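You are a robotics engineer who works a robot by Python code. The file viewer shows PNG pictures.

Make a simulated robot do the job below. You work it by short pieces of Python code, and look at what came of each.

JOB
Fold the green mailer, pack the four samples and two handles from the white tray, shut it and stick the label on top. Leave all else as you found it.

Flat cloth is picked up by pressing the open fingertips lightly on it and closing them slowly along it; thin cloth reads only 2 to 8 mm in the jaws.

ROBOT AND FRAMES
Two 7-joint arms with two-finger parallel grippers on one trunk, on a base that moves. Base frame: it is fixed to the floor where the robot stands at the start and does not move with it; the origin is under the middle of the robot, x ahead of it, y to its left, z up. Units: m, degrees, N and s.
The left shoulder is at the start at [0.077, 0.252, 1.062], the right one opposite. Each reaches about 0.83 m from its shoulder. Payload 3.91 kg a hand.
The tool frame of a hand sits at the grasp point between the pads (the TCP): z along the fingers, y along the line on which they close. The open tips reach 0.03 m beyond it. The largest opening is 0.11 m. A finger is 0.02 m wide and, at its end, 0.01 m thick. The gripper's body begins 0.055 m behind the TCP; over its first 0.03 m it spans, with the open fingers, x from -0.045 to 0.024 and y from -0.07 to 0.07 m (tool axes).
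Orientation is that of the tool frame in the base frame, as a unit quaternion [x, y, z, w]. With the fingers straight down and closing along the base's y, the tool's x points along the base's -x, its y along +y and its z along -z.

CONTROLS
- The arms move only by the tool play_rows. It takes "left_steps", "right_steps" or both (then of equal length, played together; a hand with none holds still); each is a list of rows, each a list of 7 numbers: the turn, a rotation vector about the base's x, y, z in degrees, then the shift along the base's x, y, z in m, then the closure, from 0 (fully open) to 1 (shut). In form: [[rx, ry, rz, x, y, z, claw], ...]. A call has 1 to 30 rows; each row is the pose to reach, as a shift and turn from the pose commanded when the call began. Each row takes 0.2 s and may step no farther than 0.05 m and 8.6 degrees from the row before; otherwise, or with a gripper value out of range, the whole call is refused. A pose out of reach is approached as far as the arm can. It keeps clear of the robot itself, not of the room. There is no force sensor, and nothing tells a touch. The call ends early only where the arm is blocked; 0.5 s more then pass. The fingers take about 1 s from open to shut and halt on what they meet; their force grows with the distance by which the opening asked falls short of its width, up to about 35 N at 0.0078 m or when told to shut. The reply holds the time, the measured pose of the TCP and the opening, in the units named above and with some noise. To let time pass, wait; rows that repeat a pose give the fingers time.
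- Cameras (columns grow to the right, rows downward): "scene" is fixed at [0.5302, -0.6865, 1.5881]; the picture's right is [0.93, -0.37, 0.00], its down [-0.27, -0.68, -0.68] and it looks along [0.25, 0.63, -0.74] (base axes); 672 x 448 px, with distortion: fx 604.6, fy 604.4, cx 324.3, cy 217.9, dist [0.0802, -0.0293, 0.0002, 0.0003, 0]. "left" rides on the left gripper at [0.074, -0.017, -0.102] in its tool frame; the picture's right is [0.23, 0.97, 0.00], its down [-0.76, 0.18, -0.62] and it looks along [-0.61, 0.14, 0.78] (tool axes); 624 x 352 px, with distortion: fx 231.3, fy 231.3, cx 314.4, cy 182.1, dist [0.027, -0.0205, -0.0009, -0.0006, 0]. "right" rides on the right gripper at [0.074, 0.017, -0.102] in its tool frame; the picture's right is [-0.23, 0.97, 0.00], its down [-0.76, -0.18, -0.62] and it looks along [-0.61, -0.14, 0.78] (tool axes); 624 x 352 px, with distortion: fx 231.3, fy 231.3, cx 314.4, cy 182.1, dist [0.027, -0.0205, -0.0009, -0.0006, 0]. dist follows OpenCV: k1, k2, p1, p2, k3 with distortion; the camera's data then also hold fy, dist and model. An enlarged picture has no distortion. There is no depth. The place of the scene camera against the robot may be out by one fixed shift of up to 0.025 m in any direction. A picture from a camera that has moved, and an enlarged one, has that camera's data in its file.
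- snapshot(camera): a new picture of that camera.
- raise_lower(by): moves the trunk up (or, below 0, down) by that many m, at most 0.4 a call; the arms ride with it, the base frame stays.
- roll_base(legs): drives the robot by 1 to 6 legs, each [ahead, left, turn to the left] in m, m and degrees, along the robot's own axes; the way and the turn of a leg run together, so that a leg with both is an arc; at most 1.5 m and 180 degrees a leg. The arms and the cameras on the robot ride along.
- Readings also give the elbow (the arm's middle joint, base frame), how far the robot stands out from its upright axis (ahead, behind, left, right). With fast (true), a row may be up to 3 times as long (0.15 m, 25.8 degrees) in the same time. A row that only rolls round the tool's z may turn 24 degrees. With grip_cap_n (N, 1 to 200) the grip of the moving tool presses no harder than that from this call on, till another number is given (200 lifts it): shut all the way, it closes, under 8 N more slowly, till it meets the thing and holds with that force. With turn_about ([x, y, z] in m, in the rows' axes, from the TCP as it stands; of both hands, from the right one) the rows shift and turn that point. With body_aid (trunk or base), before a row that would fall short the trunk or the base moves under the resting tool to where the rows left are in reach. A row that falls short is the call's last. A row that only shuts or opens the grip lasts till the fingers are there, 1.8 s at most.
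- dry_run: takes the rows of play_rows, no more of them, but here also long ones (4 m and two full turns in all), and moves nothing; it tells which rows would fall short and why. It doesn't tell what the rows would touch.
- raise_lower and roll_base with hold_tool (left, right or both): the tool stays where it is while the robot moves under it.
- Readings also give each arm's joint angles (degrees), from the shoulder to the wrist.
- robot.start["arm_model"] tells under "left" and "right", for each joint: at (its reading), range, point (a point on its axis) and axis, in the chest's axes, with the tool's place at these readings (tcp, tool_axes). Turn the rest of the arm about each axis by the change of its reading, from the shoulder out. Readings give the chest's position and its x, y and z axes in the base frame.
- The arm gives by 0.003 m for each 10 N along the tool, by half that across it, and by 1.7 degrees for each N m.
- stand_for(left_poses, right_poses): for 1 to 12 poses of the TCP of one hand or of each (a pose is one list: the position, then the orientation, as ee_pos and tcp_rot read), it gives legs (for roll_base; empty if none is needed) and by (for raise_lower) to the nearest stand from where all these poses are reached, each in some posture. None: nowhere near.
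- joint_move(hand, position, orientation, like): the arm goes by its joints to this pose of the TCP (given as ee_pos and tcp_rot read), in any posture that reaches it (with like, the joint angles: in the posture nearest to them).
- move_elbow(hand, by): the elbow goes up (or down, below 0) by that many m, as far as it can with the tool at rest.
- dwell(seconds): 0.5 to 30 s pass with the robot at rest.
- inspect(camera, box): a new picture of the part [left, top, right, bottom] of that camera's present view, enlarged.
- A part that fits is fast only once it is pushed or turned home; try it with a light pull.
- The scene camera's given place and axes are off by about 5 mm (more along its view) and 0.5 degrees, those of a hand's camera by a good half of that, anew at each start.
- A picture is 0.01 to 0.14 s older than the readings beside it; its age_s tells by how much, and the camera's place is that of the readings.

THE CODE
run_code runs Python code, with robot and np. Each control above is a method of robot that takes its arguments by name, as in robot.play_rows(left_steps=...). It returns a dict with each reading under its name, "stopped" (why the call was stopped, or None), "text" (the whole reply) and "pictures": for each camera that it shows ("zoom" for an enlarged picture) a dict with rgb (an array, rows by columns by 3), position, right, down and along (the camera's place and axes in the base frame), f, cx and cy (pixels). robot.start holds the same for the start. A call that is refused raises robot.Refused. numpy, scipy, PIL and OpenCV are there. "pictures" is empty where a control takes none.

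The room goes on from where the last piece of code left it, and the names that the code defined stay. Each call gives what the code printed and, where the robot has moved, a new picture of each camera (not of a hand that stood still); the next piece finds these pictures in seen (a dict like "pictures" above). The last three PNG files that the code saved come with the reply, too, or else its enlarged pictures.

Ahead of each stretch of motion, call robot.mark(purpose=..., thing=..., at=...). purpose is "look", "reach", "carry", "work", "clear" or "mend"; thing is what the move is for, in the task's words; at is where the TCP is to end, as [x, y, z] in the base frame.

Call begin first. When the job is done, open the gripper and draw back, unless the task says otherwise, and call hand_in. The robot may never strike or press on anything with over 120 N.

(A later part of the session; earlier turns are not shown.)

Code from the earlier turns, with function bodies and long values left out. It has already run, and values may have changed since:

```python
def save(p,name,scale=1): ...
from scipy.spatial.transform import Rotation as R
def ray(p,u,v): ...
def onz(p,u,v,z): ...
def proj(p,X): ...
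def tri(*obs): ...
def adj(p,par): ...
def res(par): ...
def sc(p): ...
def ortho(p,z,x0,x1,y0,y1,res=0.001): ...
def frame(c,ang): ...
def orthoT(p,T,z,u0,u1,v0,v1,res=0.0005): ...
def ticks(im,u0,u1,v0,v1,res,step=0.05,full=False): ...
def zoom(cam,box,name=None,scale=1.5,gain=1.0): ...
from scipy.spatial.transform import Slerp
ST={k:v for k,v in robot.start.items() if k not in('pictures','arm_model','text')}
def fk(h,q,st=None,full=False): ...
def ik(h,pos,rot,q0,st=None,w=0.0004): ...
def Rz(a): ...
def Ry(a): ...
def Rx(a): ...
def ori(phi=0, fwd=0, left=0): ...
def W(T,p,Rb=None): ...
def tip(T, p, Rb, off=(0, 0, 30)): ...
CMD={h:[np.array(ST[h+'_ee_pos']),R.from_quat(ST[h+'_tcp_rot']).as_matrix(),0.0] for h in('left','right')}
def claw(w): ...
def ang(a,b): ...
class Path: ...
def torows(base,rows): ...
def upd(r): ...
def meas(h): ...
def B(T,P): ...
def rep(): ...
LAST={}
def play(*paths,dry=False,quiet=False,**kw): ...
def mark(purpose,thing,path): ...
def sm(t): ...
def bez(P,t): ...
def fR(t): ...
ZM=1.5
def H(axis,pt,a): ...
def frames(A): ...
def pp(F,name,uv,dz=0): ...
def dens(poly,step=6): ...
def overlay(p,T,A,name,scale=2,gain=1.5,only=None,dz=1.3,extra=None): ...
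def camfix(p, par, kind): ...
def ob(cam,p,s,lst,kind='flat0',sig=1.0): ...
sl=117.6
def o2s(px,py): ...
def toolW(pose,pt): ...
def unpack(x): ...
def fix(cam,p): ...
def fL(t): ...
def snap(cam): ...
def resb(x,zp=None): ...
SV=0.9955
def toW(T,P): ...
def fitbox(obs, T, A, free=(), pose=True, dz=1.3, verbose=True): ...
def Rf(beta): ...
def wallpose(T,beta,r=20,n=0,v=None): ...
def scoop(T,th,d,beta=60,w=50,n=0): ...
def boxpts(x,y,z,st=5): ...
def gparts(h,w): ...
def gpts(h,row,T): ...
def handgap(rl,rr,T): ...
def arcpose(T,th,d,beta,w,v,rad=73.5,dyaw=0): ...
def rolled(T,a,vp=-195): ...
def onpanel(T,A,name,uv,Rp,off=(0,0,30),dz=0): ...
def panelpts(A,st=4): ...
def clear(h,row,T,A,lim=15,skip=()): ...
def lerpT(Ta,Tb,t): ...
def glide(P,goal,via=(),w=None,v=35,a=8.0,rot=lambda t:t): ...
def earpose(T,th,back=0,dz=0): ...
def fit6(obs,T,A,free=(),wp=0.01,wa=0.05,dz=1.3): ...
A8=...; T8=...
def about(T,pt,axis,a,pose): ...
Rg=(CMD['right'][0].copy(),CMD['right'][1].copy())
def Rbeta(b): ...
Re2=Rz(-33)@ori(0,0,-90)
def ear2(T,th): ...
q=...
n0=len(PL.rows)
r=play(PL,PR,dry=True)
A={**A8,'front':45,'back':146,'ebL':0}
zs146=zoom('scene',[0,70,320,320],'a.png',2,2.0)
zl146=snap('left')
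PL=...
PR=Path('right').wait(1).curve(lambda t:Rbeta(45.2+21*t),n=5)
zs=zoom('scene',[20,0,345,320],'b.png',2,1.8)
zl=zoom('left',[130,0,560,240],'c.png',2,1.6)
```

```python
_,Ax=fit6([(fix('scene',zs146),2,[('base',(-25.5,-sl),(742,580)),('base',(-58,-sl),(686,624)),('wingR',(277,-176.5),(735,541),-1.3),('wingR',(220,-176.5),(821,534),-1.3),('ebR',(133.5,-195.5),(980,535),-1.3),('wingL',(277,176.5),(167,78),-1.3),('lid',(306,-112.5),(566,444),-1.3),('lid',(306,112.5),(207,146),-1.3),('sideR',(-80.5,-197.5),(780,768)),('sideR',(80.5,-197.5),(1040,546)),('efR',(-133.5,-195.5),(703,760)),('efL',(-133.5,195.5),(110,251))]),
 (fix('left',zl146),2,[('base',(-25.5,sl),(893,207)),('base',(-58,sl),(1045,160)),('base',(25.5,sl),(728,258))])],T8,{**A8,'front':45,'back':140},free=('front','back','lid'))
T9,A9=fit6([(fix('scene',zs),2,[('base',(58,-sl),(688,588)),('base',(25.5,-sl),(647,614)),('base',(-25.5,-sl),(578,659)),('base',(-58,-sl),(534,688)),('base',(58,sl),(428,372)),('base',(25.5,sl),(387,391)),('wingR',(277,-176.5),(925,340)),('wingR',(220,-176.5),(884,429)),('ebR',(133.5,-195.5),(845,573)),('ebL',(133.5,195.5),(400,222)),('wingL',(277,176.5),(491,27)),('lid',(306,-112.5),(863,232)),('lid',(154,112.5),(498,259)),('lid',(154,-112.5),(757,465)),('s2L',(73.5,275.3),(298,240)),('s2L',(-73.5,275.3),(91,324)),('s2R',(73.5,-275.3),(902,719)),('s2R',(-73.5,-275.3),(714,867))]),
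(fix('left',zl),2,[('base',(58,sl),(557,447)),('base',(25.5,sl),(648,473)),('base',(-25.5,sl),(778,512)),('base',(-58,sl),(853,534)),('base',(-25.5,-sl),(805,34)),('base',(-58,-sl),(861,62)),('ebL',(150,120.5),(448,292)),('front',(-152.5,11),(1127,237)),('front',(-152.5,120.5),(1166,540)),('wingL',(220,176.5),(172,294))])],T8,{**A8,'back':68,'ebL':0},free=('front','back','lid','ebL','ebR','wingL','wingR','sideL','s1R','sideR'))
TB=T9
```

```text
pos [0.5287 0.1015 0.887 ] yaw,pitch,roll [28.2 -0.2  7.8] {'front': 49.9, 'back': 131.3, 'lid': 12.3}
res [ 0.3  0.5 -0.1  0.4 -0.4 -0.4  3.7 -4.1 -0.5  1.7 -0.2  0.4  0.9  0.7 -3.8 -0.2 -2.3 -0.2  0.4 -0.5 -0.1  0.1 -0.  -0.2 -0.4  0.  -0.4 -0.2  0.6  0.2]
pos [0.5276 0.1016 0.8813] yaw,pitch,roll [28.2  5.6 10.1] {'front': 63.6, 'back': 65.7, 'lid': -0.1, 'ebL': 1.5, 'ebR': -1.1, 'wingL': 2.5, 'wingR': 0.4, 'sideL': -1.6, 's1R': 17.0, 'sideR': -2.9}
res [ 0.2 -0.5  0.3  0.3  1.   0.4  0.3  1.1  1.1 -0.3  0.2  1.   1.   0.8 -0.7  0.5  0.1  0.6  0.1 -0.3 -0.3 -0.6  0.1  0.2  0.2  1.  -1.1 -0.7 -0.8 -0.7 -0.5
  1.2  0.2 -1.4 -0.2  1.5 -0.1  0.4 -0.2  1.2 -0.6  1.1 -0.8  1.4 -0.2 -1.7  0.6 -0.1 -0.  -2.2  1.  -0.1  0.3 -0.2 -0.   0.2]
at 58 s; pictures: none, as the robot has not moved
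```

```python
def earpt(A,wall,s,eps,l=52,r=27,gap=8):
    # box-frame point: centre of a fingertip that lies on the ear's outer face
    F=frames(A)[wall]; e=np.radians(eps); sg=1 if wall=='back' else -1
    v=s*(120.5+l*np.cos(e)+gap*np.sin(e)); n=l*np.sin(e)-gap*np.cos(e)
    return pp({wall:F},wall,(sg*(79+r),v),n)[0]*[1,SV,1]
def Rear(th): return Ry(-th)@Re2
WL=64
def pushL(T,A,wall,eps,th,l=52,r=27,gap=8):
    fy=-(WL/2+5) if wall=='back' else (WL/2+5)
    return tip(T,earpt(A,wall,1,eps,l,r,gap),Rear(th),(0,fy,27))
for eps in(0,30,60,90,120,135,160):
    ps=pushL(T9,A9,'back',eps,80); print(eps,clear('left',(*ps,claw(WL)),T9,{**A9,'ebL':eps},14),round(handgap((*ps,claw(WL)),CMD['right'],T9)))
PL=Path('left').to(pushL(T9,A9,'back',-3,80,gap=11),n=2).curve(lambda t:pushL(T9,A9,'back',135*t,80),v=11)
r=play(PL,dry=True)
mark('work','green mailer',PL)
play(PL)
A={**A9,'ebL':135}
overlay(fix('left',snap('left')),T9,A,'a.png'); overlay(fix('scene',snap('scene')),T9,A,'b.png')
```

```text
0 {'fing/ebL': 0.9} 219
30 {'fing/ebL': 0.9} 201
60 {'fing/ebL': 1.2} 176
90 {'fing/ebL': 0.9} 153
120 {'fing/ebL': 1.3} 137
135 {'fing/ebL': 0.6} 128
160 {'fing/ebL': 2.3} 122
14 rows: every row is in reach
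left tcp(box) [ 17.1 110.2  63.9] dev mm [-0.5 -1.4 -0.6] deg [-0.12  0.04  0.13] w 64.5 q [106.  65. -66. 114. -70.  58. -10.]
right tcp(box) [-102.3  -44.    51.7] dev mm [ 0.3  0.3 -1.5] deg [-0.51 -0.38 -0.13] w 2.8 q [ 138.   27. -101.  113.  -85.   54.  -30.]
at 61 s; pictures: scene, left, a.png, b.png
```

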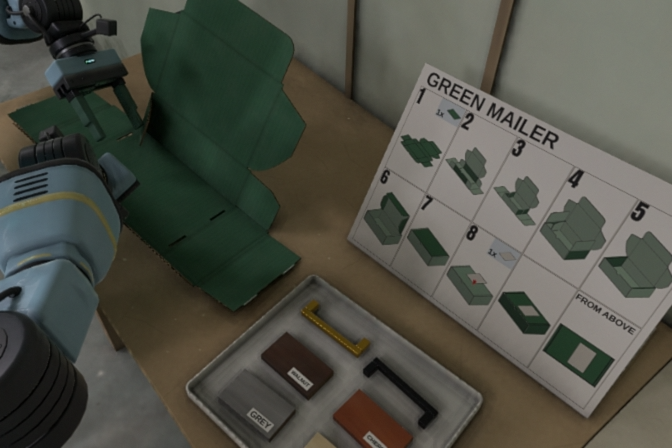

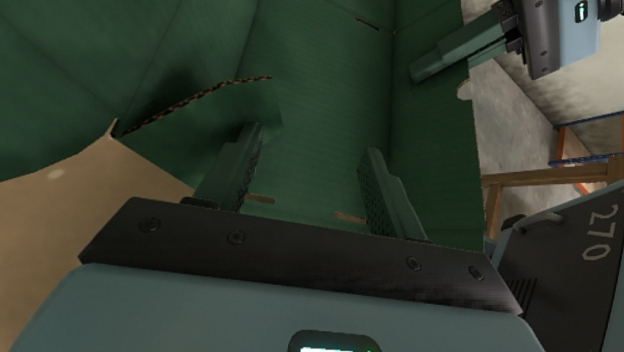

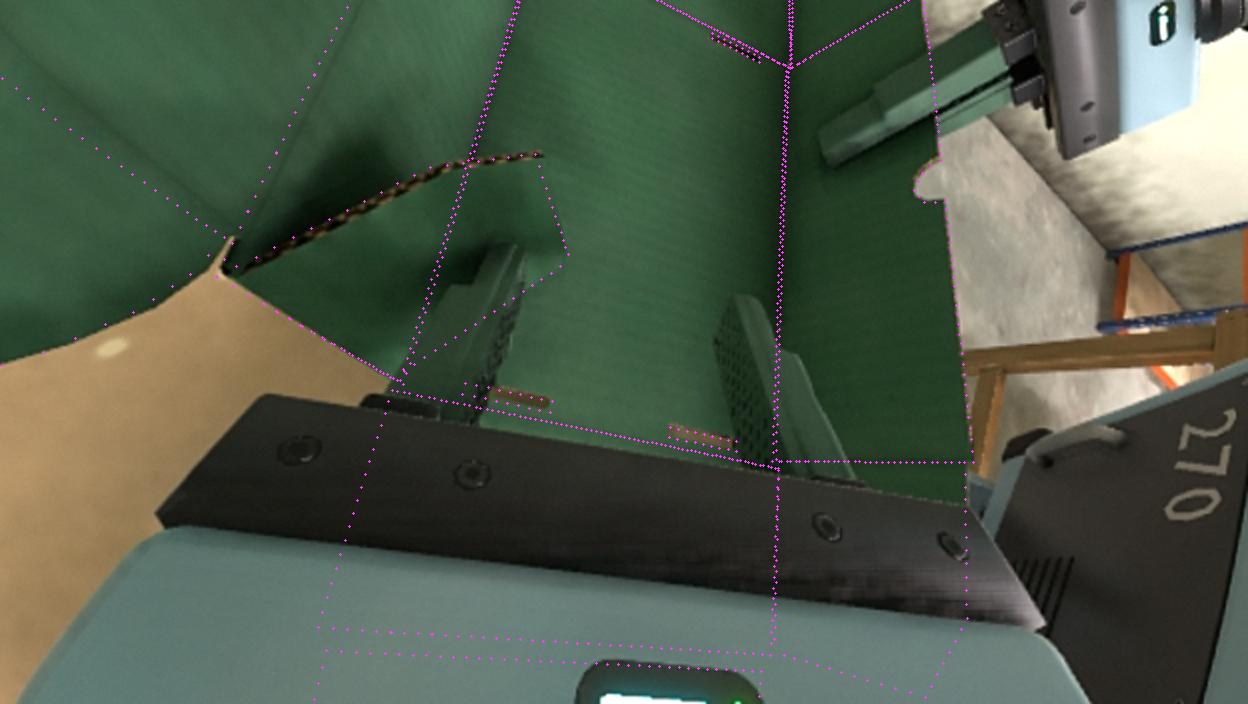

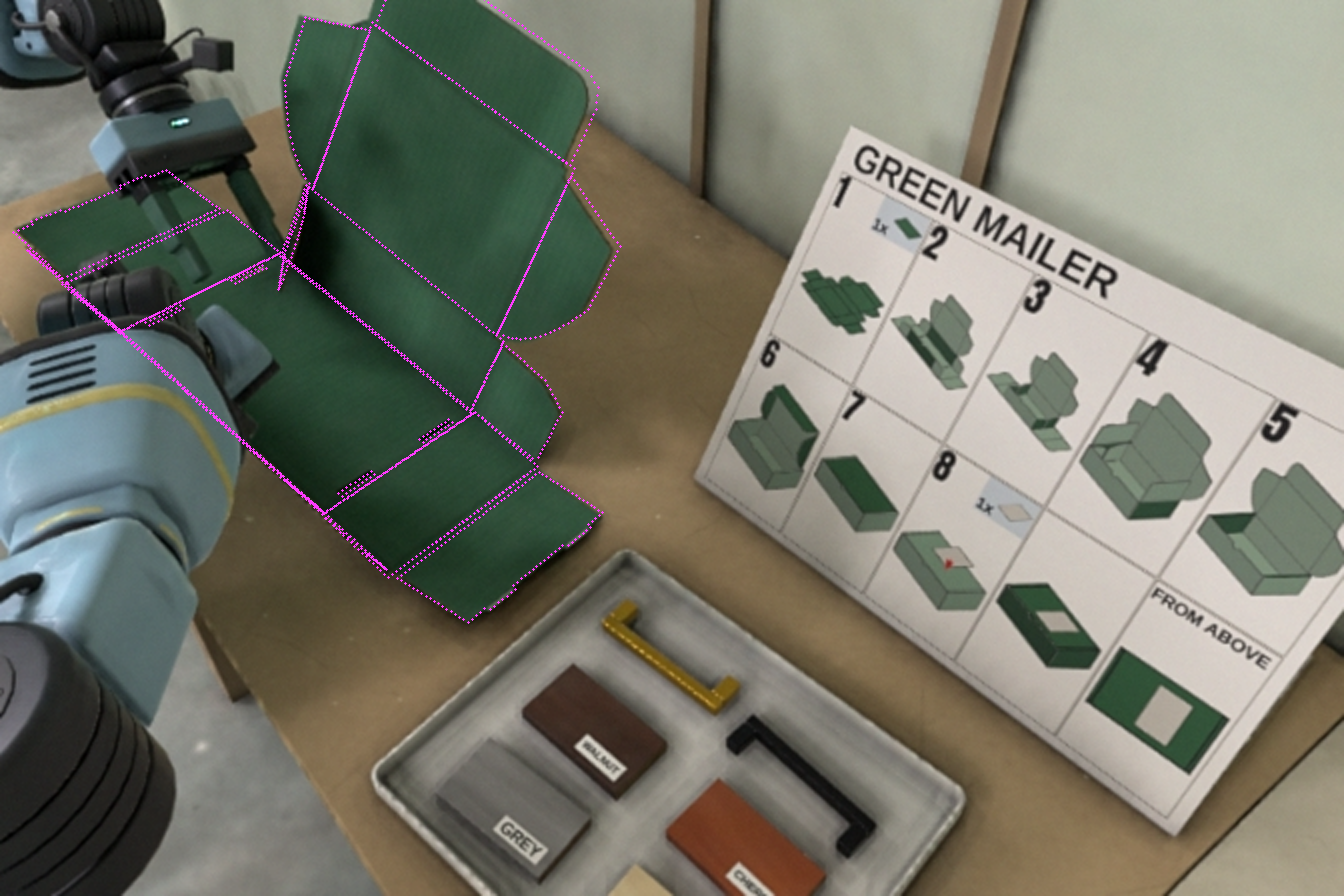

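```python
A9['back']=67
PL=Path('left').curve(lambda t:pushL(T9,A9,'back',135+28*t,80),v=9)
play(PL)
A={**A9,'ebL':163}
overlay(fix('left',snap('left')),T9,A,'a.png'); overlay(fix('scene',snap('scene')),T9,A,'b.png')
```

```text
left tcp(box) [36.5 95.2 55.3] dev mm [ 1.9 -0.2 -0.8] deg [-0.14 -0.04  0.  ] w 64.4 q [106.  62. -69. 110. -70.  57. -12.]
right tcp(box) [-102.2  -43.7   51.8] dev mm [ 0.4  0.6 -1.4] deg [-0.6  -0.44 -0.15] w 2.8 q [ 138.   27. -101.  113.  -85.   54.  -30.]
at 62 s; pictures: scene, left, a.png, b.png
```

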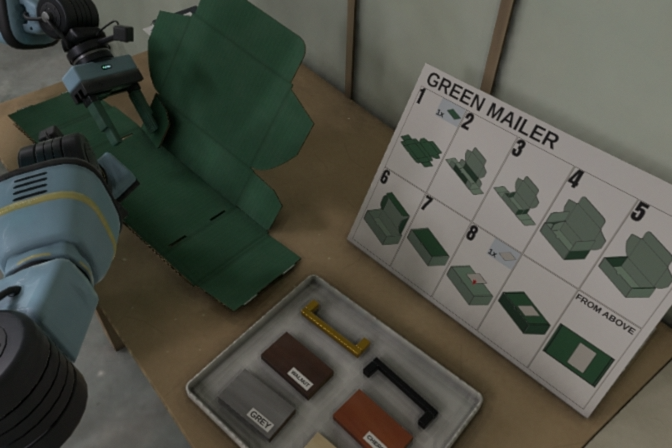

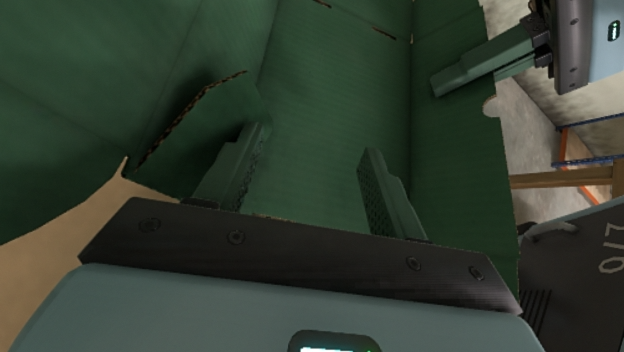

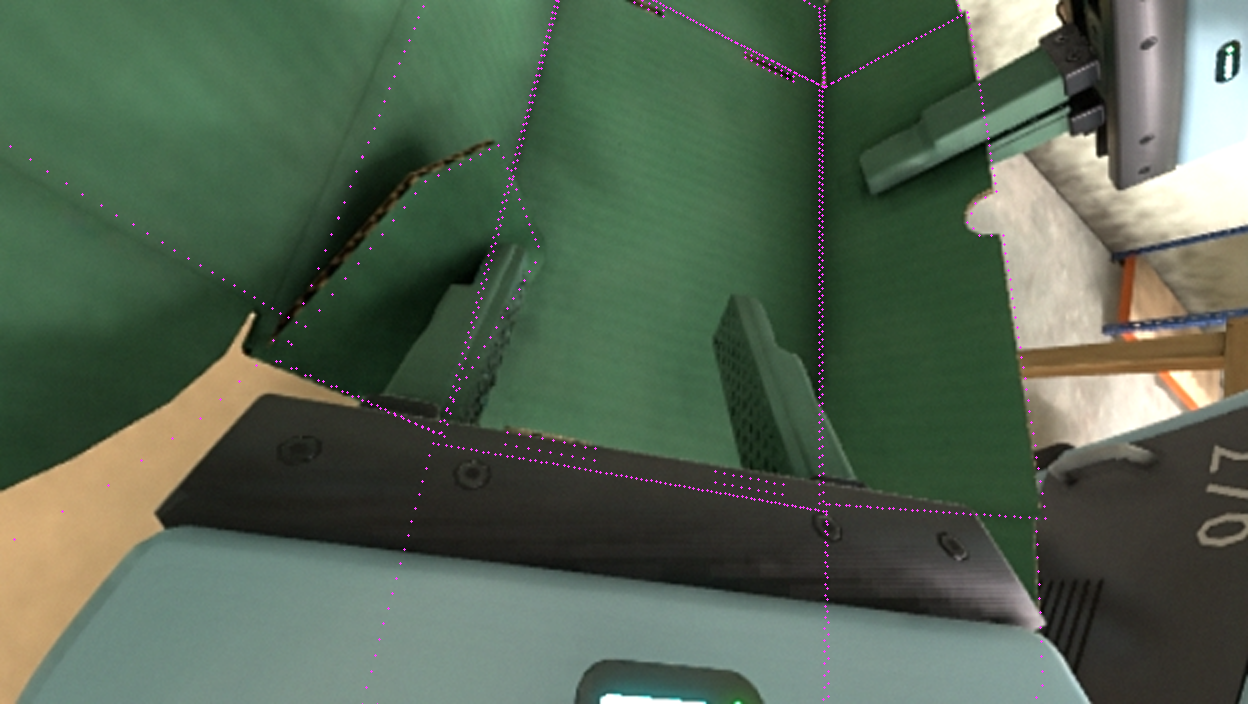

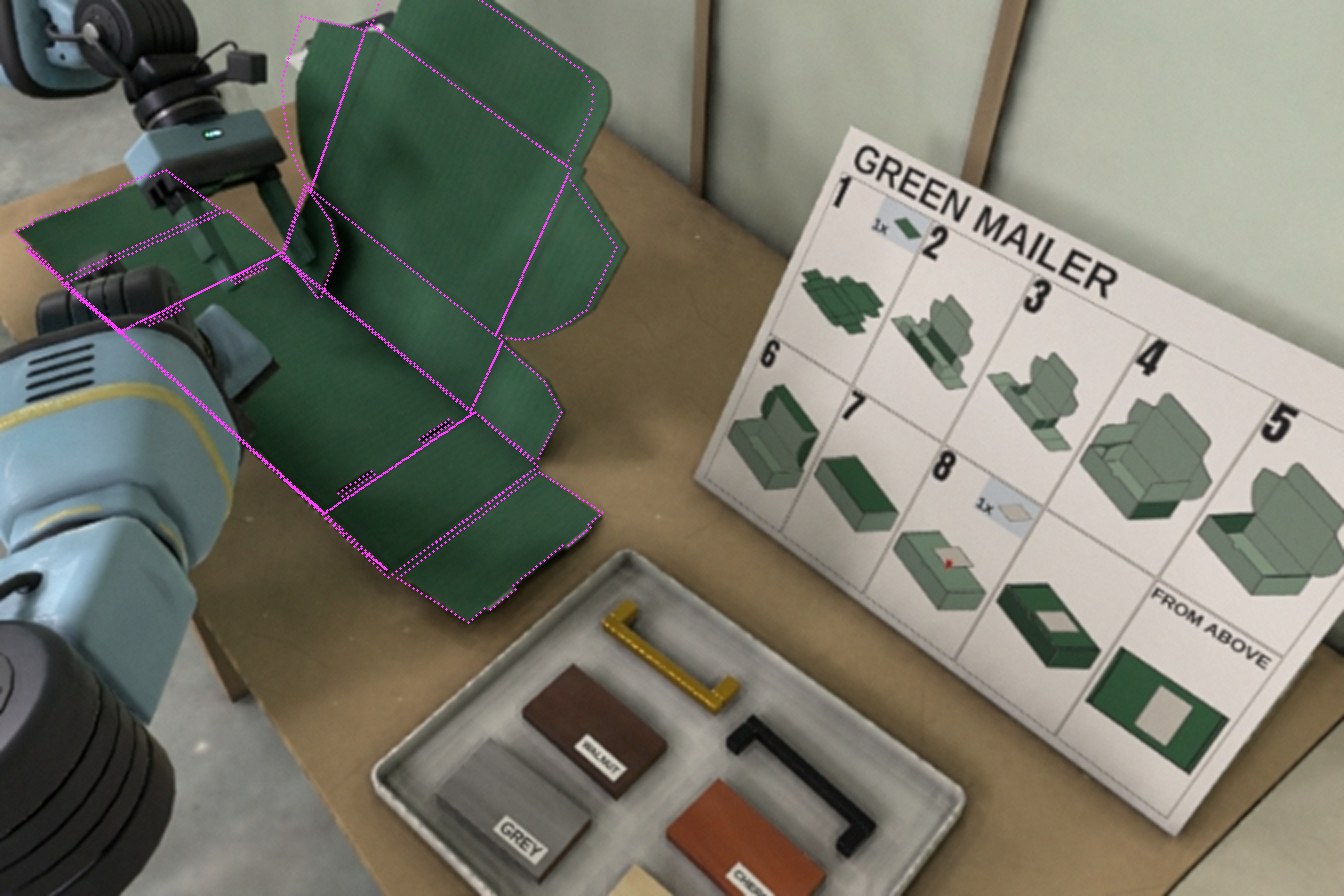

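```python
def shift(T,pose,d): return pose[0]+T[:3,:3]@np.array(d,float)/1000,pose[1]
g=pushL(T9,A9,'front',-3,105,gap=13)
pre=(g[0]-g[1][:,2]*0.048,g[1])
PL=Path('left'); a1=pushL(T9,A9,'back',115,80,gap=12)[0]
out=shift(T9,pushL(T9,A9,'back',90,80),[0,95,10])[0]
glide(PL,pre,[a1,out,out,pre[0]+T9[:3,:3]@[0.02,0.025,0.01]],v=24)
PL.to(g,n=3)
for row in PL.rows: print(clear('left',row,T9,{**A9,'ebL':80},12,skip=[('fing','ebL')]),end='; ')
for eps in(0,30,60,90,120,140,165):
    ps=pushL(T9,A9,'front',eps,105); print(eps,clear('left',(*ps,claw(WL)),T9,{**A9,'efL':eps,'ebL':82},14),round(handgap((*ps,claw(WL)),CMD['right'],T9)))
r=play(PL,dry=True)
mark('reach','green mailer',PL)
play(PL)
A={**A9,'ebL':80}
overlay(fix('left',snap('left')),T9,A,'a.png'); overlay(fix('scene',snap('scene')),T9,A,'b.png'); overlay(fix('right',snap('right')),T9,A,'c.png')
```

```text
{}; {}; {}; {}; {}; {}; {}; {}; {}; {'fing/efL': 10.4}; {'fing/efL': 5.6}; {'fing/efL': 5.6}; {'fing/efL': 5.6}; 0 {'fing/efL': 0.4} 183
30 {'fing/efL': 1.2} 181
60 {'fing/efL': 1.2} 170
90 {'fing/efL': 0.6, 'fing/ebL': 1.3} 154
120 {'fing/efL': 1.2, 'fing/ebL': 0.9} 127
140 {'fing/efL': 0.4, 'fing/ebL': 9.7} 110
165 {'fing/front': 12.0, 'fing/efL': 2.4} 93
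13 rows: left hand would fall short: row 10, 11, 12, 13 (row 10: joint 4 at its end (1 is at the shoulder); short by 0.005 m and 1.0 degrees; the last pose is in reach with the trunk moved by 0.05 m; with body_aid the robot looks for a place from which the rows are in reach)
left tcp(box) [-75.  234.4  69.6] dev mm [-1.8 40.8 27.1] deg [-0.09  0.52 -0.28] w 64.5 q [108.  98. -61. 144. -68.  50. -23.]
right tcp(box) [-102.4  -43.9   51.8] dev mm [ 0.2  0.5 -1.4] deg [-0.51 -0.38 -0.13] w 2.8 q [ 138.   27. -101.  113.  -85.   54.  -30.]
at 65 s; pictures: scene, left, a.png, b.png, c.png
```

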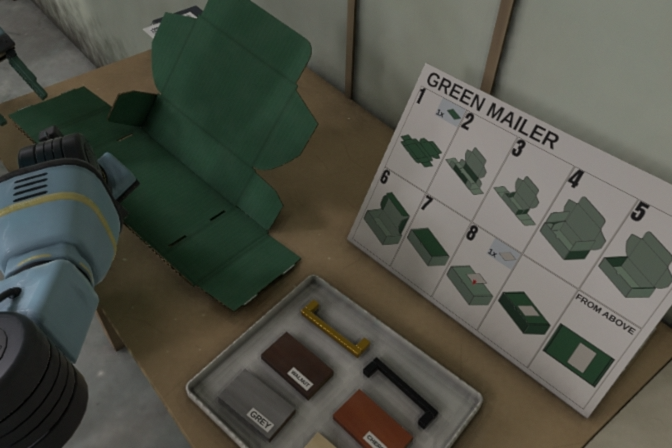

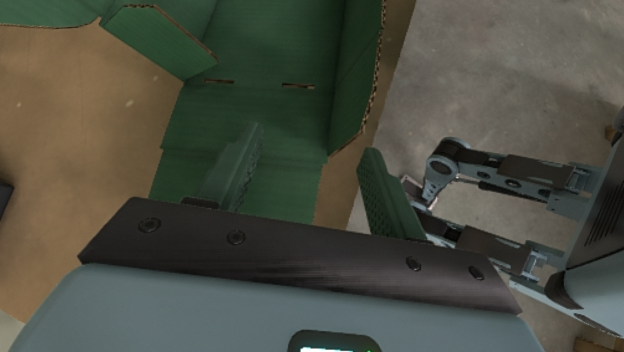

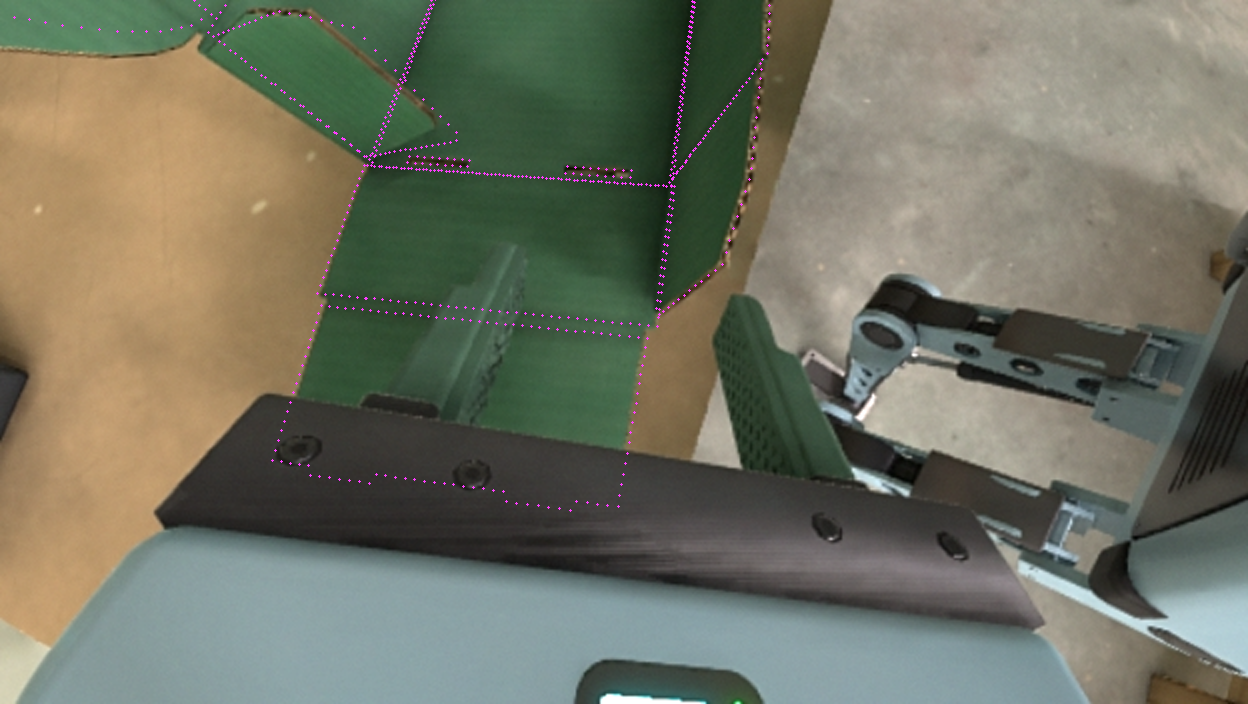

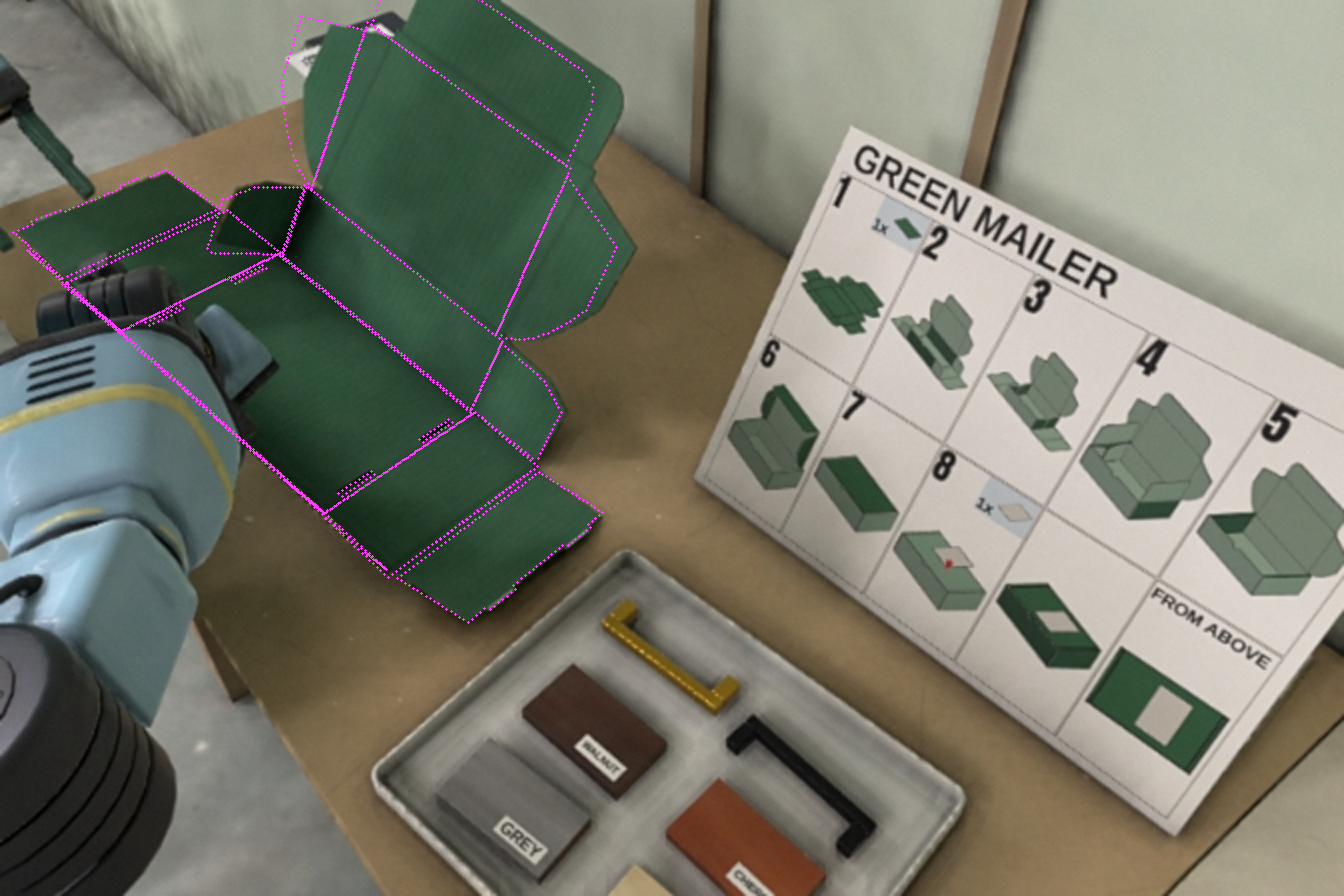

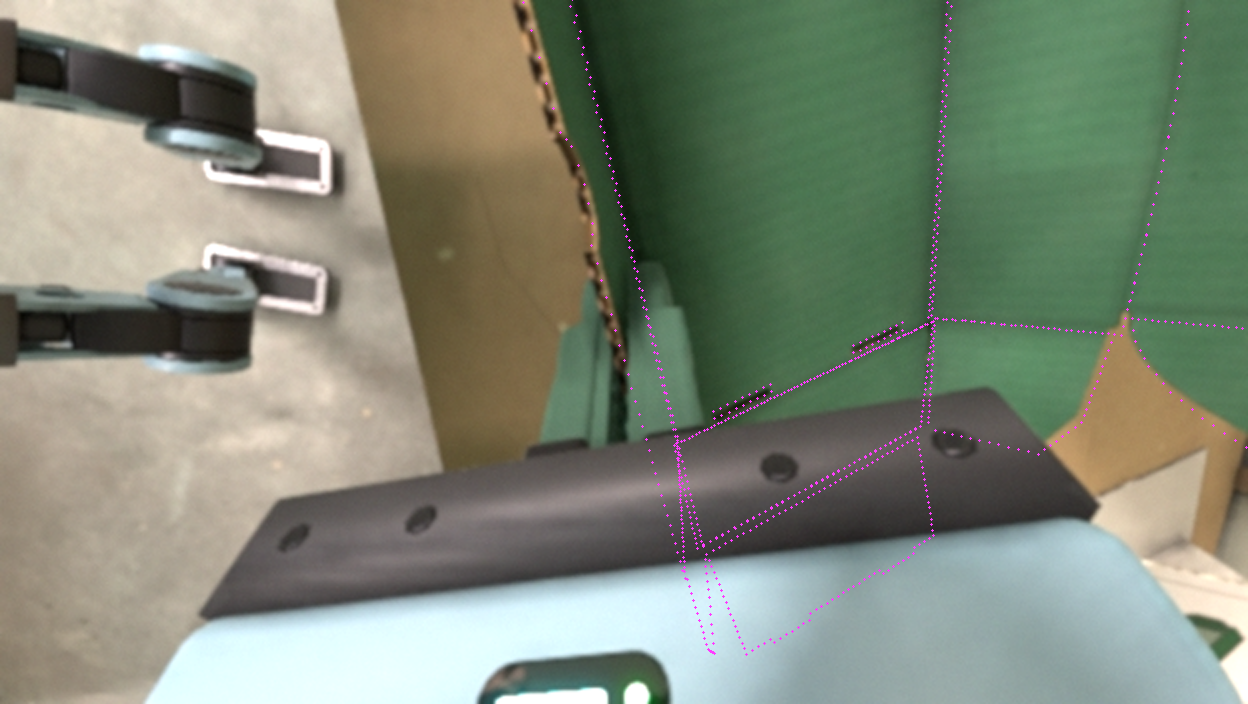

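```python
print(LAST['r']['text']); print({k:v for k,v in LAST['r'].items() if k not in ST or k=='stopped' if k not in('text','pictures')})
print([B(T9,r[0]).round(1) for r in PL.rows[8:11]], B(T9,meas('left')[0]))
zs=zoom('scene',[60,0,345,230],'a.png',2,1.8)
zl=zoom('left',[60,0,420,200],'b.png',2,1.6)
```

```text
t: 64.8
left_ee_pos: [0.3679, 0.2641, 0.9975]
left_tcp_rot: [0.757, -0.514, 0.373, 0.154]
left_grip_width: 0.0645
left_joint angles: [107.7, 97.5, -60.8, 143.8, -68.3, 50.3, -23.2]
left_elbow: [0.0619, 0.5839, 1.0817]
left hand out of reach, approached as far as the arm can: row 10 (row 10: joint 4 at its end (1 is at the shoulder); short by 0.005 m and 1.0 degrees)
right_ee_pos: [0.4662, 0.0094, 0.9343]
right_tcp_rot: [0.511, 0.825, 0.234, -0.057]
right_grip_width: 0.0028
right_joint angles: [138.5, 26.8, -100.8, 113.0, -84.9, 54.3, -29.8]
right_elbow: [0.3769, -0.3758, 1.1406]
left joints allow a turn about the tool's z of: [150.0, -190.0]
trunk travel left (down, up): [-0.325, 0.189]
robot x, y, heading: [0.0003, -0.0007, 0.1]
stands out: [0.518, 0.312, 0.656, 0.44]
chest position: [0.0592, 0.0002, 1.0721]
chest axes: [[0.8456, 0.0, -0.5337], [0.0, 1.0, -0.0001], [0.5337, 0.0001, 0.8456]]
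{'stopped': None}
[array([-61.2, 244.5,  72.7]), array([-79.9, 233.9,  67.8]), array([-77.6, 220.5,  59.3])] [-74.9742 234.4444  69.615 ]
at 65 s; pictures: a.png, b.png
```

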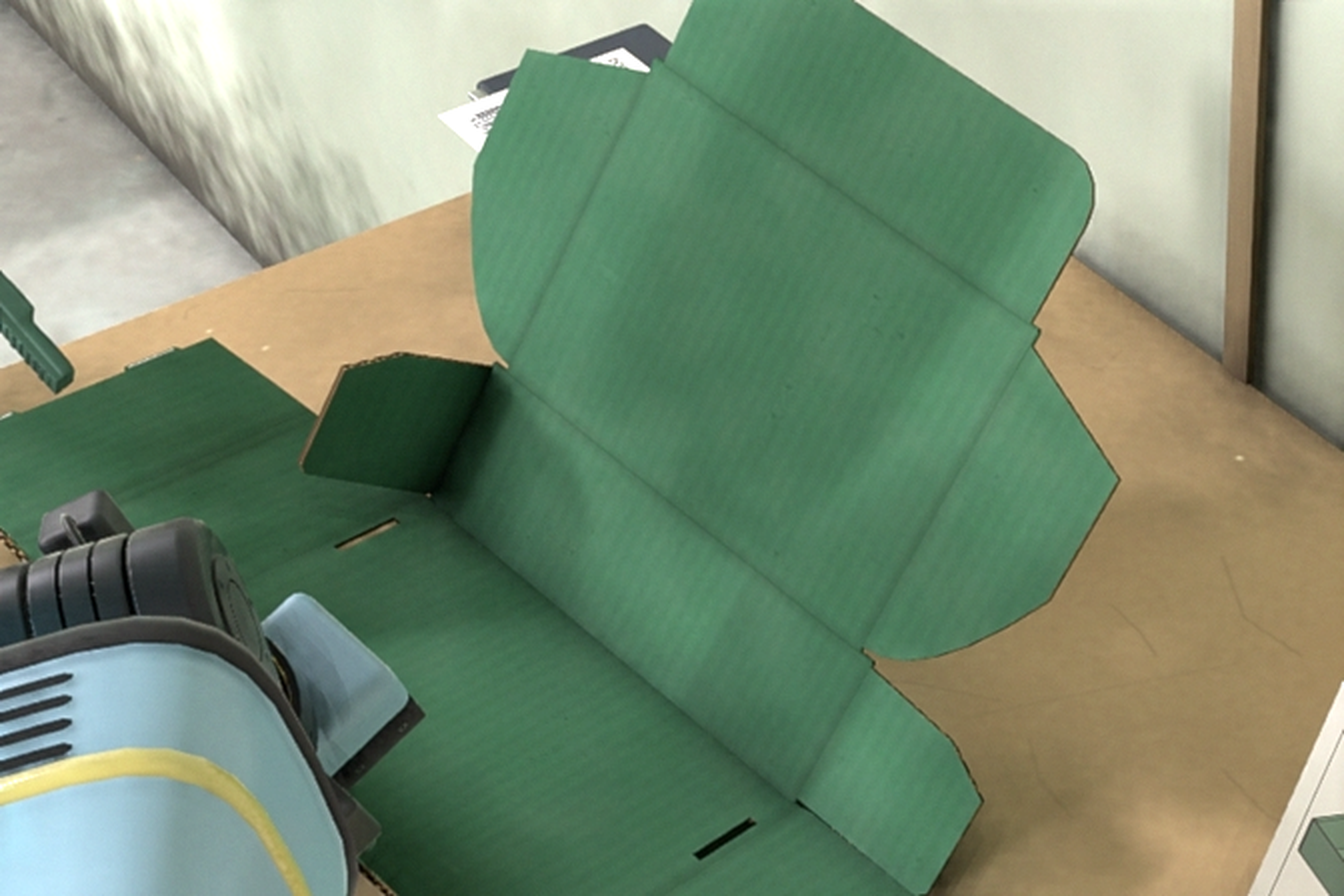

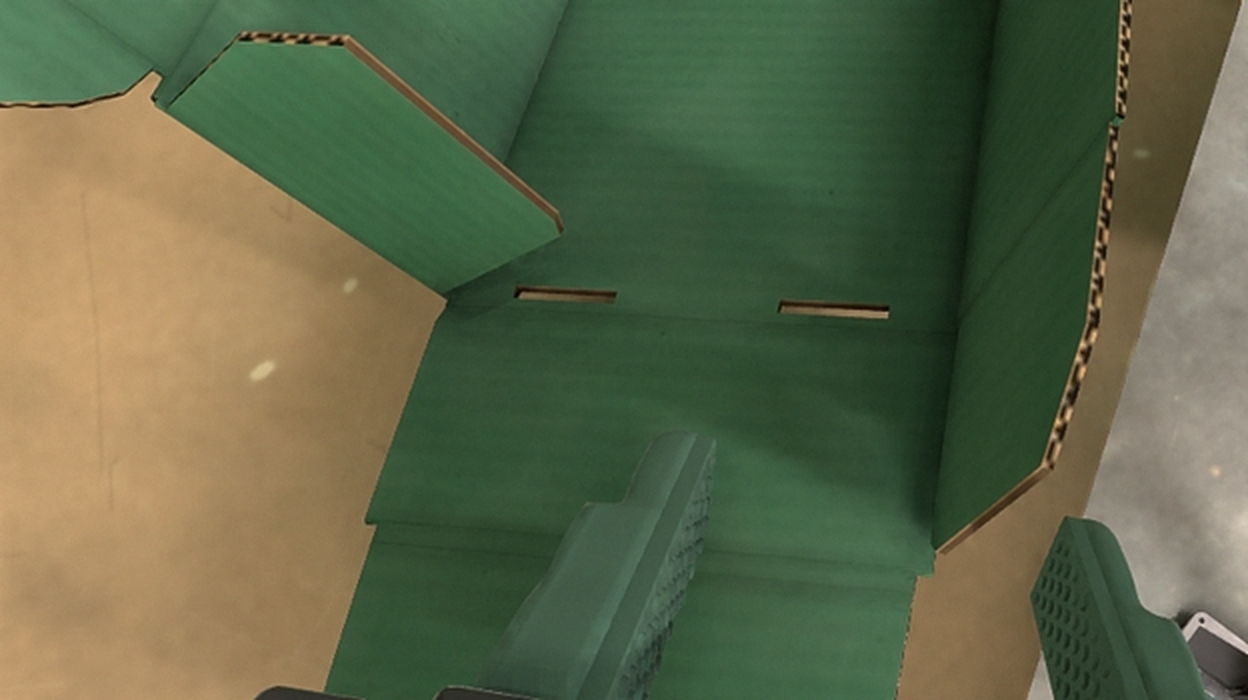

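```python
T10,A10=fit6([(fix('scene',zs),2,[('base',(58,-sl),(753,820)),('base',(25.5,-sl),(697,857)),('base',(58,sl),(396,520)),('base',(25.5,sl),(337,548)),('wingR',(277,-176.5),(1118,478)),('wingR',(220,-176.5),(1051,599)),('ebR',(133.5,-195.5),(982,799)),('ebL',(133.5,195.5),(345,368)),('ebL',(146.5,170),(405,356)),('wingL',(277,176.5),(526,50)),('lid',(306,112.5),(657,60)),('lid',(306,-112.5),(1038,331)),('lid',(154,112.5),(511,368)),('lid',(154,-112.5),(862,651)),('s2L',(73.5,275.3),(212,338))]),
(fix('left',zl),2,[('base',(58,sl),(517,293)),('base',(25.5,sl),(617,297)),('base',(-25.5,sl),(779,307)),('base',(-58,sl),(889,312)),('ebL',(146.5,170),(240,43),-1.3),('ebL',(133.5,195.5),(345,46),-1.3),('ebL',(86,195.5),(555,218),-1.3),('efL',(-133.5,195.5),(1044,461)),('sideL',(80.5,197.5),(366,522)),('sideL',(-80.5,197.5),(935,574))])],T9,{**A9,'back':60,'ebL':70},free=('front','back','lid','ebL','efL','sideL'))
TB=T10
r=robot.dry_run(left_steps=[[0,0,0,0,0,0,claw(64)]]); print(r['text'])
r=robot.dry_run(left_steps=[[0,0,0,-0.01,0,0,claw(64)]]); print(r['text'])
print(robot.dry_run(left_steps=[[0,0,0,-0.003,0,0,claw(64)]])['text'])
```

```text
pos [0.5277 0.1016 0.8804] yaw,pitch,roll [28.2  6.6  9.7] {'front': 52.1, 'back': 58.8, 'lid': -0.7, 'ebL': 82.1, 'efL': 8.0, 'sideL': -1.9}
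res [ 0.5  0.2 -0.   0.3 -0.2  0.6 -0.6  1.2  0.9  0.  -1.1 -0.1 -0.3  0.6 -0.4  2.1 -0.5  0.1 -0.6  0.5 -0.3  1.1  0.2  0.  -2.3  0.4 -0.8 -2.  -0.8  0.7 -0.4
  0.  -0.5  0.6  0.1 -0.1 -0.7  0.2 -2.8 -0.4 -0.2 -0.1  0.1 -0.  -0.   0.1  0.2 -0.8 -0.9 -1. ]
every row is in reach
left hand would fall short: row 1 (row 1: joint 4 at its end (1 is at the shoulder); short by 0.01 m and 0.0 degrees; the last pose is in reach with the trunk moved by -0.05 m; with body_aid the robot looks for a place from which the rows are in reach)
every row is in reach
at 65 s; pictures: scene
```

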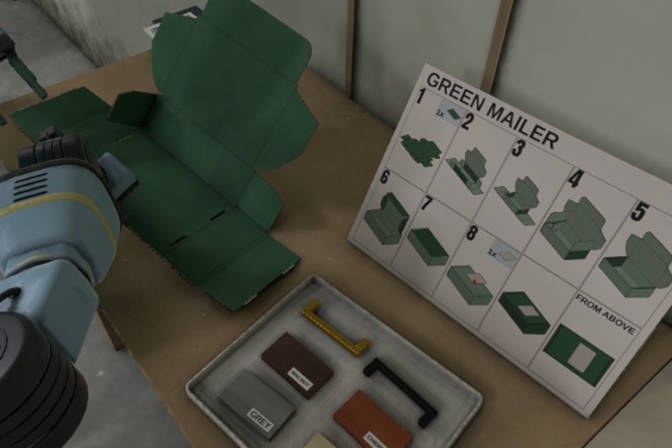

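```python
CMD['left'][0],CMD['left'][1]=meas('left')
_play=play
def ok(*paths):
    n=max(len(p.rows) for p in paths); full={p.h:p.rows+[tuple(p.cur)]*(n-len(p.rows)) for p in paths}
    k=int(np.ceil(n/30)); idx=sorted(set(list(range(k-1,n,k))+[n-1]))[-30:]
    r=robot.dry_run(**{h+'_steps':torows(CMD[h],[full[h][i] for i in idx]) for h in full})
    good=r['text'].startswith('every row is in reach')
    if not good: print(n,'rows:',r['text'][:700])
    return good
def go(*paths,quiet=False,check=True,**kw):
    if check and not ok(*paths): raise RuntimeError('not in reach; nothing moved')
    n=max(len(p.rows) for p in paths); full={p.h:p.rows+[tuple(p.cur)]*(n-len(p.rows)) for p in paths}
    k=int(np.ceil(n/30)); m=int(np.ceil(n/k))
    for i in range(0,n,m):
        r=robot.play_rows(**{h+'_steps':torows(CMD[h],full[h][i:i+m]) for h in full},**kw); upd(r); LAST['r']=r
        if r['stopped'] or 'out of reach' in r['text'] or 'short' in r['text']:
            print('ENDED EARLY',r['stopped']); print(r['text']); LAST['plan']=full; rep(); raise RuntimeError('ended early')
        for h in full: CMD[h]=[x.copy() if hasattr(x,'copy') else x for x in full[h][min(i+m,n)-1]]
    if not quiet: rep()
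    return r
A10.update(front=62.6,efL=0)
dv=Rz(28.2)@np.array([0.05,0,0]); T11=T10.copy(); T11[:3,3]+=dv
PR=Path('right'); p0=PR.cur[0].copy(); PR.curve(lambda t:(p0+dv*sm(t),CMD['right'][1]),n=5)
g=pushL(T11,A10,'front',-3,105,gap=14); pre=(g[0]-g[1][:,2]*0.048,g[1])
PL=Path('left'); l0=PL.cur[0].copy(); sL=Slerp([0,1],R.from_matrix([PL.cur[1],pre[1]]))
PL.curve(lambda t:(l0+(pre[0]-l0)*sm(t),sL(t).as_matrix()),n=5).to(g,n=3)
mark('reach','green mailer',PL); TB=T11
go(PL,PR)
overlay(fix('left',snap('left')),T11,A10,'a.png')
PL=Path('left').curve(lambda t:pushL(T11,A10,'front',162*t,105),v=11); print(ok(PL))
```

```text
left tcp(box) [-73.8 193.3  38. ] dev mm [ 0.5 -0.3 -3.6] deg [-0.28  0.21  0.55] w 64.5 q [102.  87. -64. 135. -78.  48. -22.]
right tcp(box) [-102.8  -44.7   52.3] dev mm [0.9 0.1 0.4] deg [-0.49 -0.28 -0.4 ] w 2.8 q [ 136.   21. -100.  101.  -81.   55.  -37.]
True
at 67 s; pictures: scene, right, left, a.png
```

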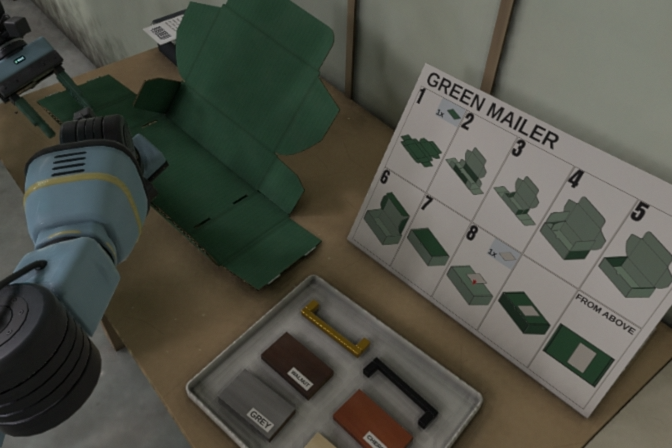

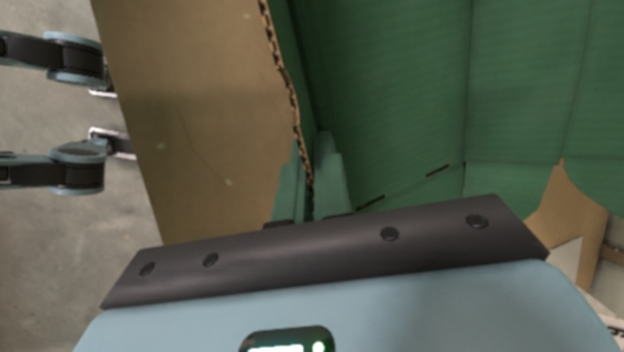

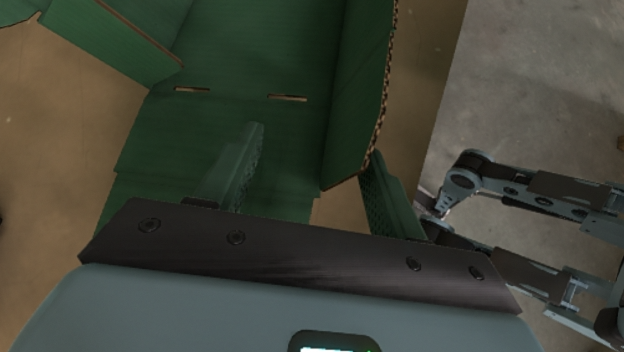

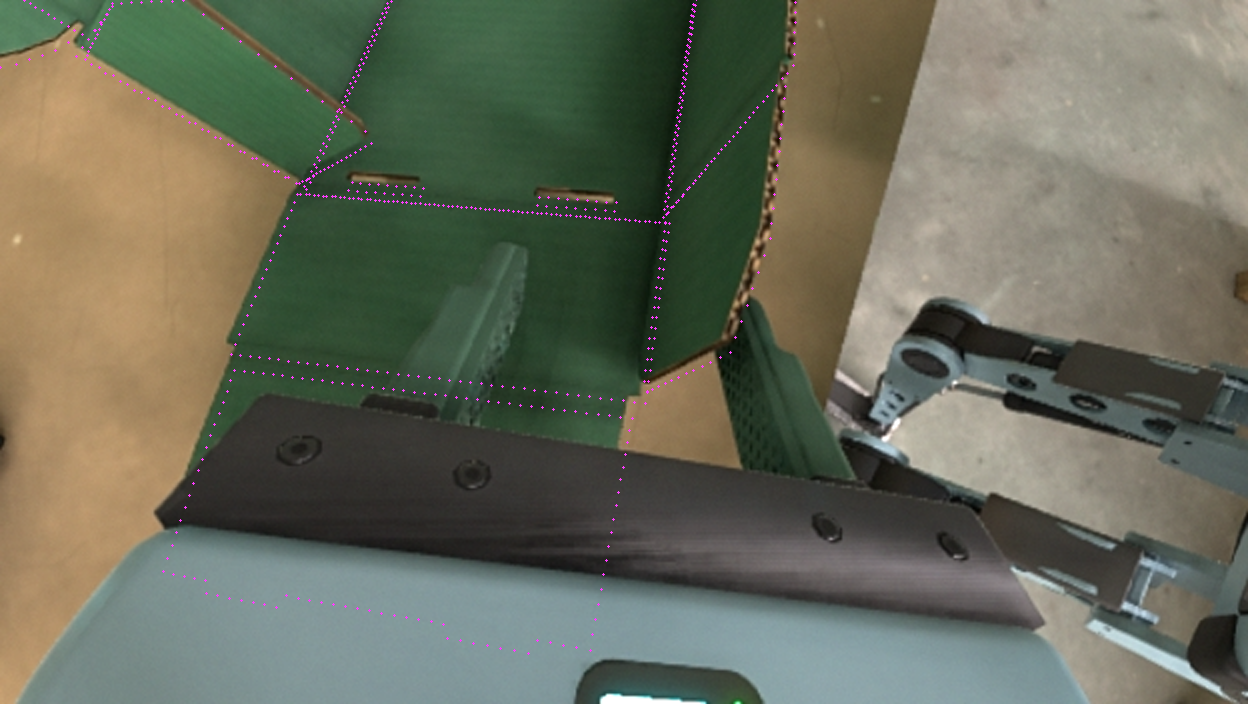

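```python
CMD['left'][0]=CMD['left'][0]+np.array([0,0,-0.0015])
def pushL2(T,A,wall,eps,th,w,l=52,r=27,gap=8):
    fy=-(w/2+5) if wall=='back' else (w/2+5)
    return (*tip(T,earpt(A,wall,1,eps,l,r,gap),Rear(th),(0,fy,27)),w)
T11=T11.copy(); T11[:3,3]+=T11[:3,:3]@[0.001,-0.002,0]
wf=lambda e:float(np.interp(e,[0,45,75,110],[64,38,34,10]))
PL=Path('left').curve(lambda t:pushL2(T11,A10,'front',160*t,105,wf(160*t)),v=11)
for row,e in zip(PL.rows,np.linspace(0,160,len(PL.rows)+1)[1:]): print(clear('left',row,T11,A10,10,skip=[('fing','efL')]),round(handgap(row,CMD['right'],T11)),end='; ')
mark('work','green mailer',PL)
go(PL)
A={**A10,'efL':160}
overlay(fix('left',snap('left')),T11,A,'a.png'); overlay(fix('scene',snap('scene')),T11,A,'b.png')
```

```text
{} 182; {} 180; {} 175; {} 170; {} 164; {} 156; {} 146; {} 136; {} 125; {'body/efL': 7.5} 115; {'body/efL': 2.6} 105; {'body/efL': 1.5} 96; {'body/efL': 1.5} 88; left tcp(box) [-62.7  94.5  53.4] dev mm [-0.6 -0.2 -0.5] deg [0.1  0.37 0.08] w 9.4 q [108.  66. -69. 128. -94.  52.  -5.]
right tcp(box) [-103.   -44.8   52.2] dev mm [0.6 0.  0.3] deg [-0.58 -0.43 -0.26] w 2.8 q [ 136.   21. -100.  101.  -81.   55.  -38.]
at 70 s; pictures: scene, left, a.png, b.png
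```

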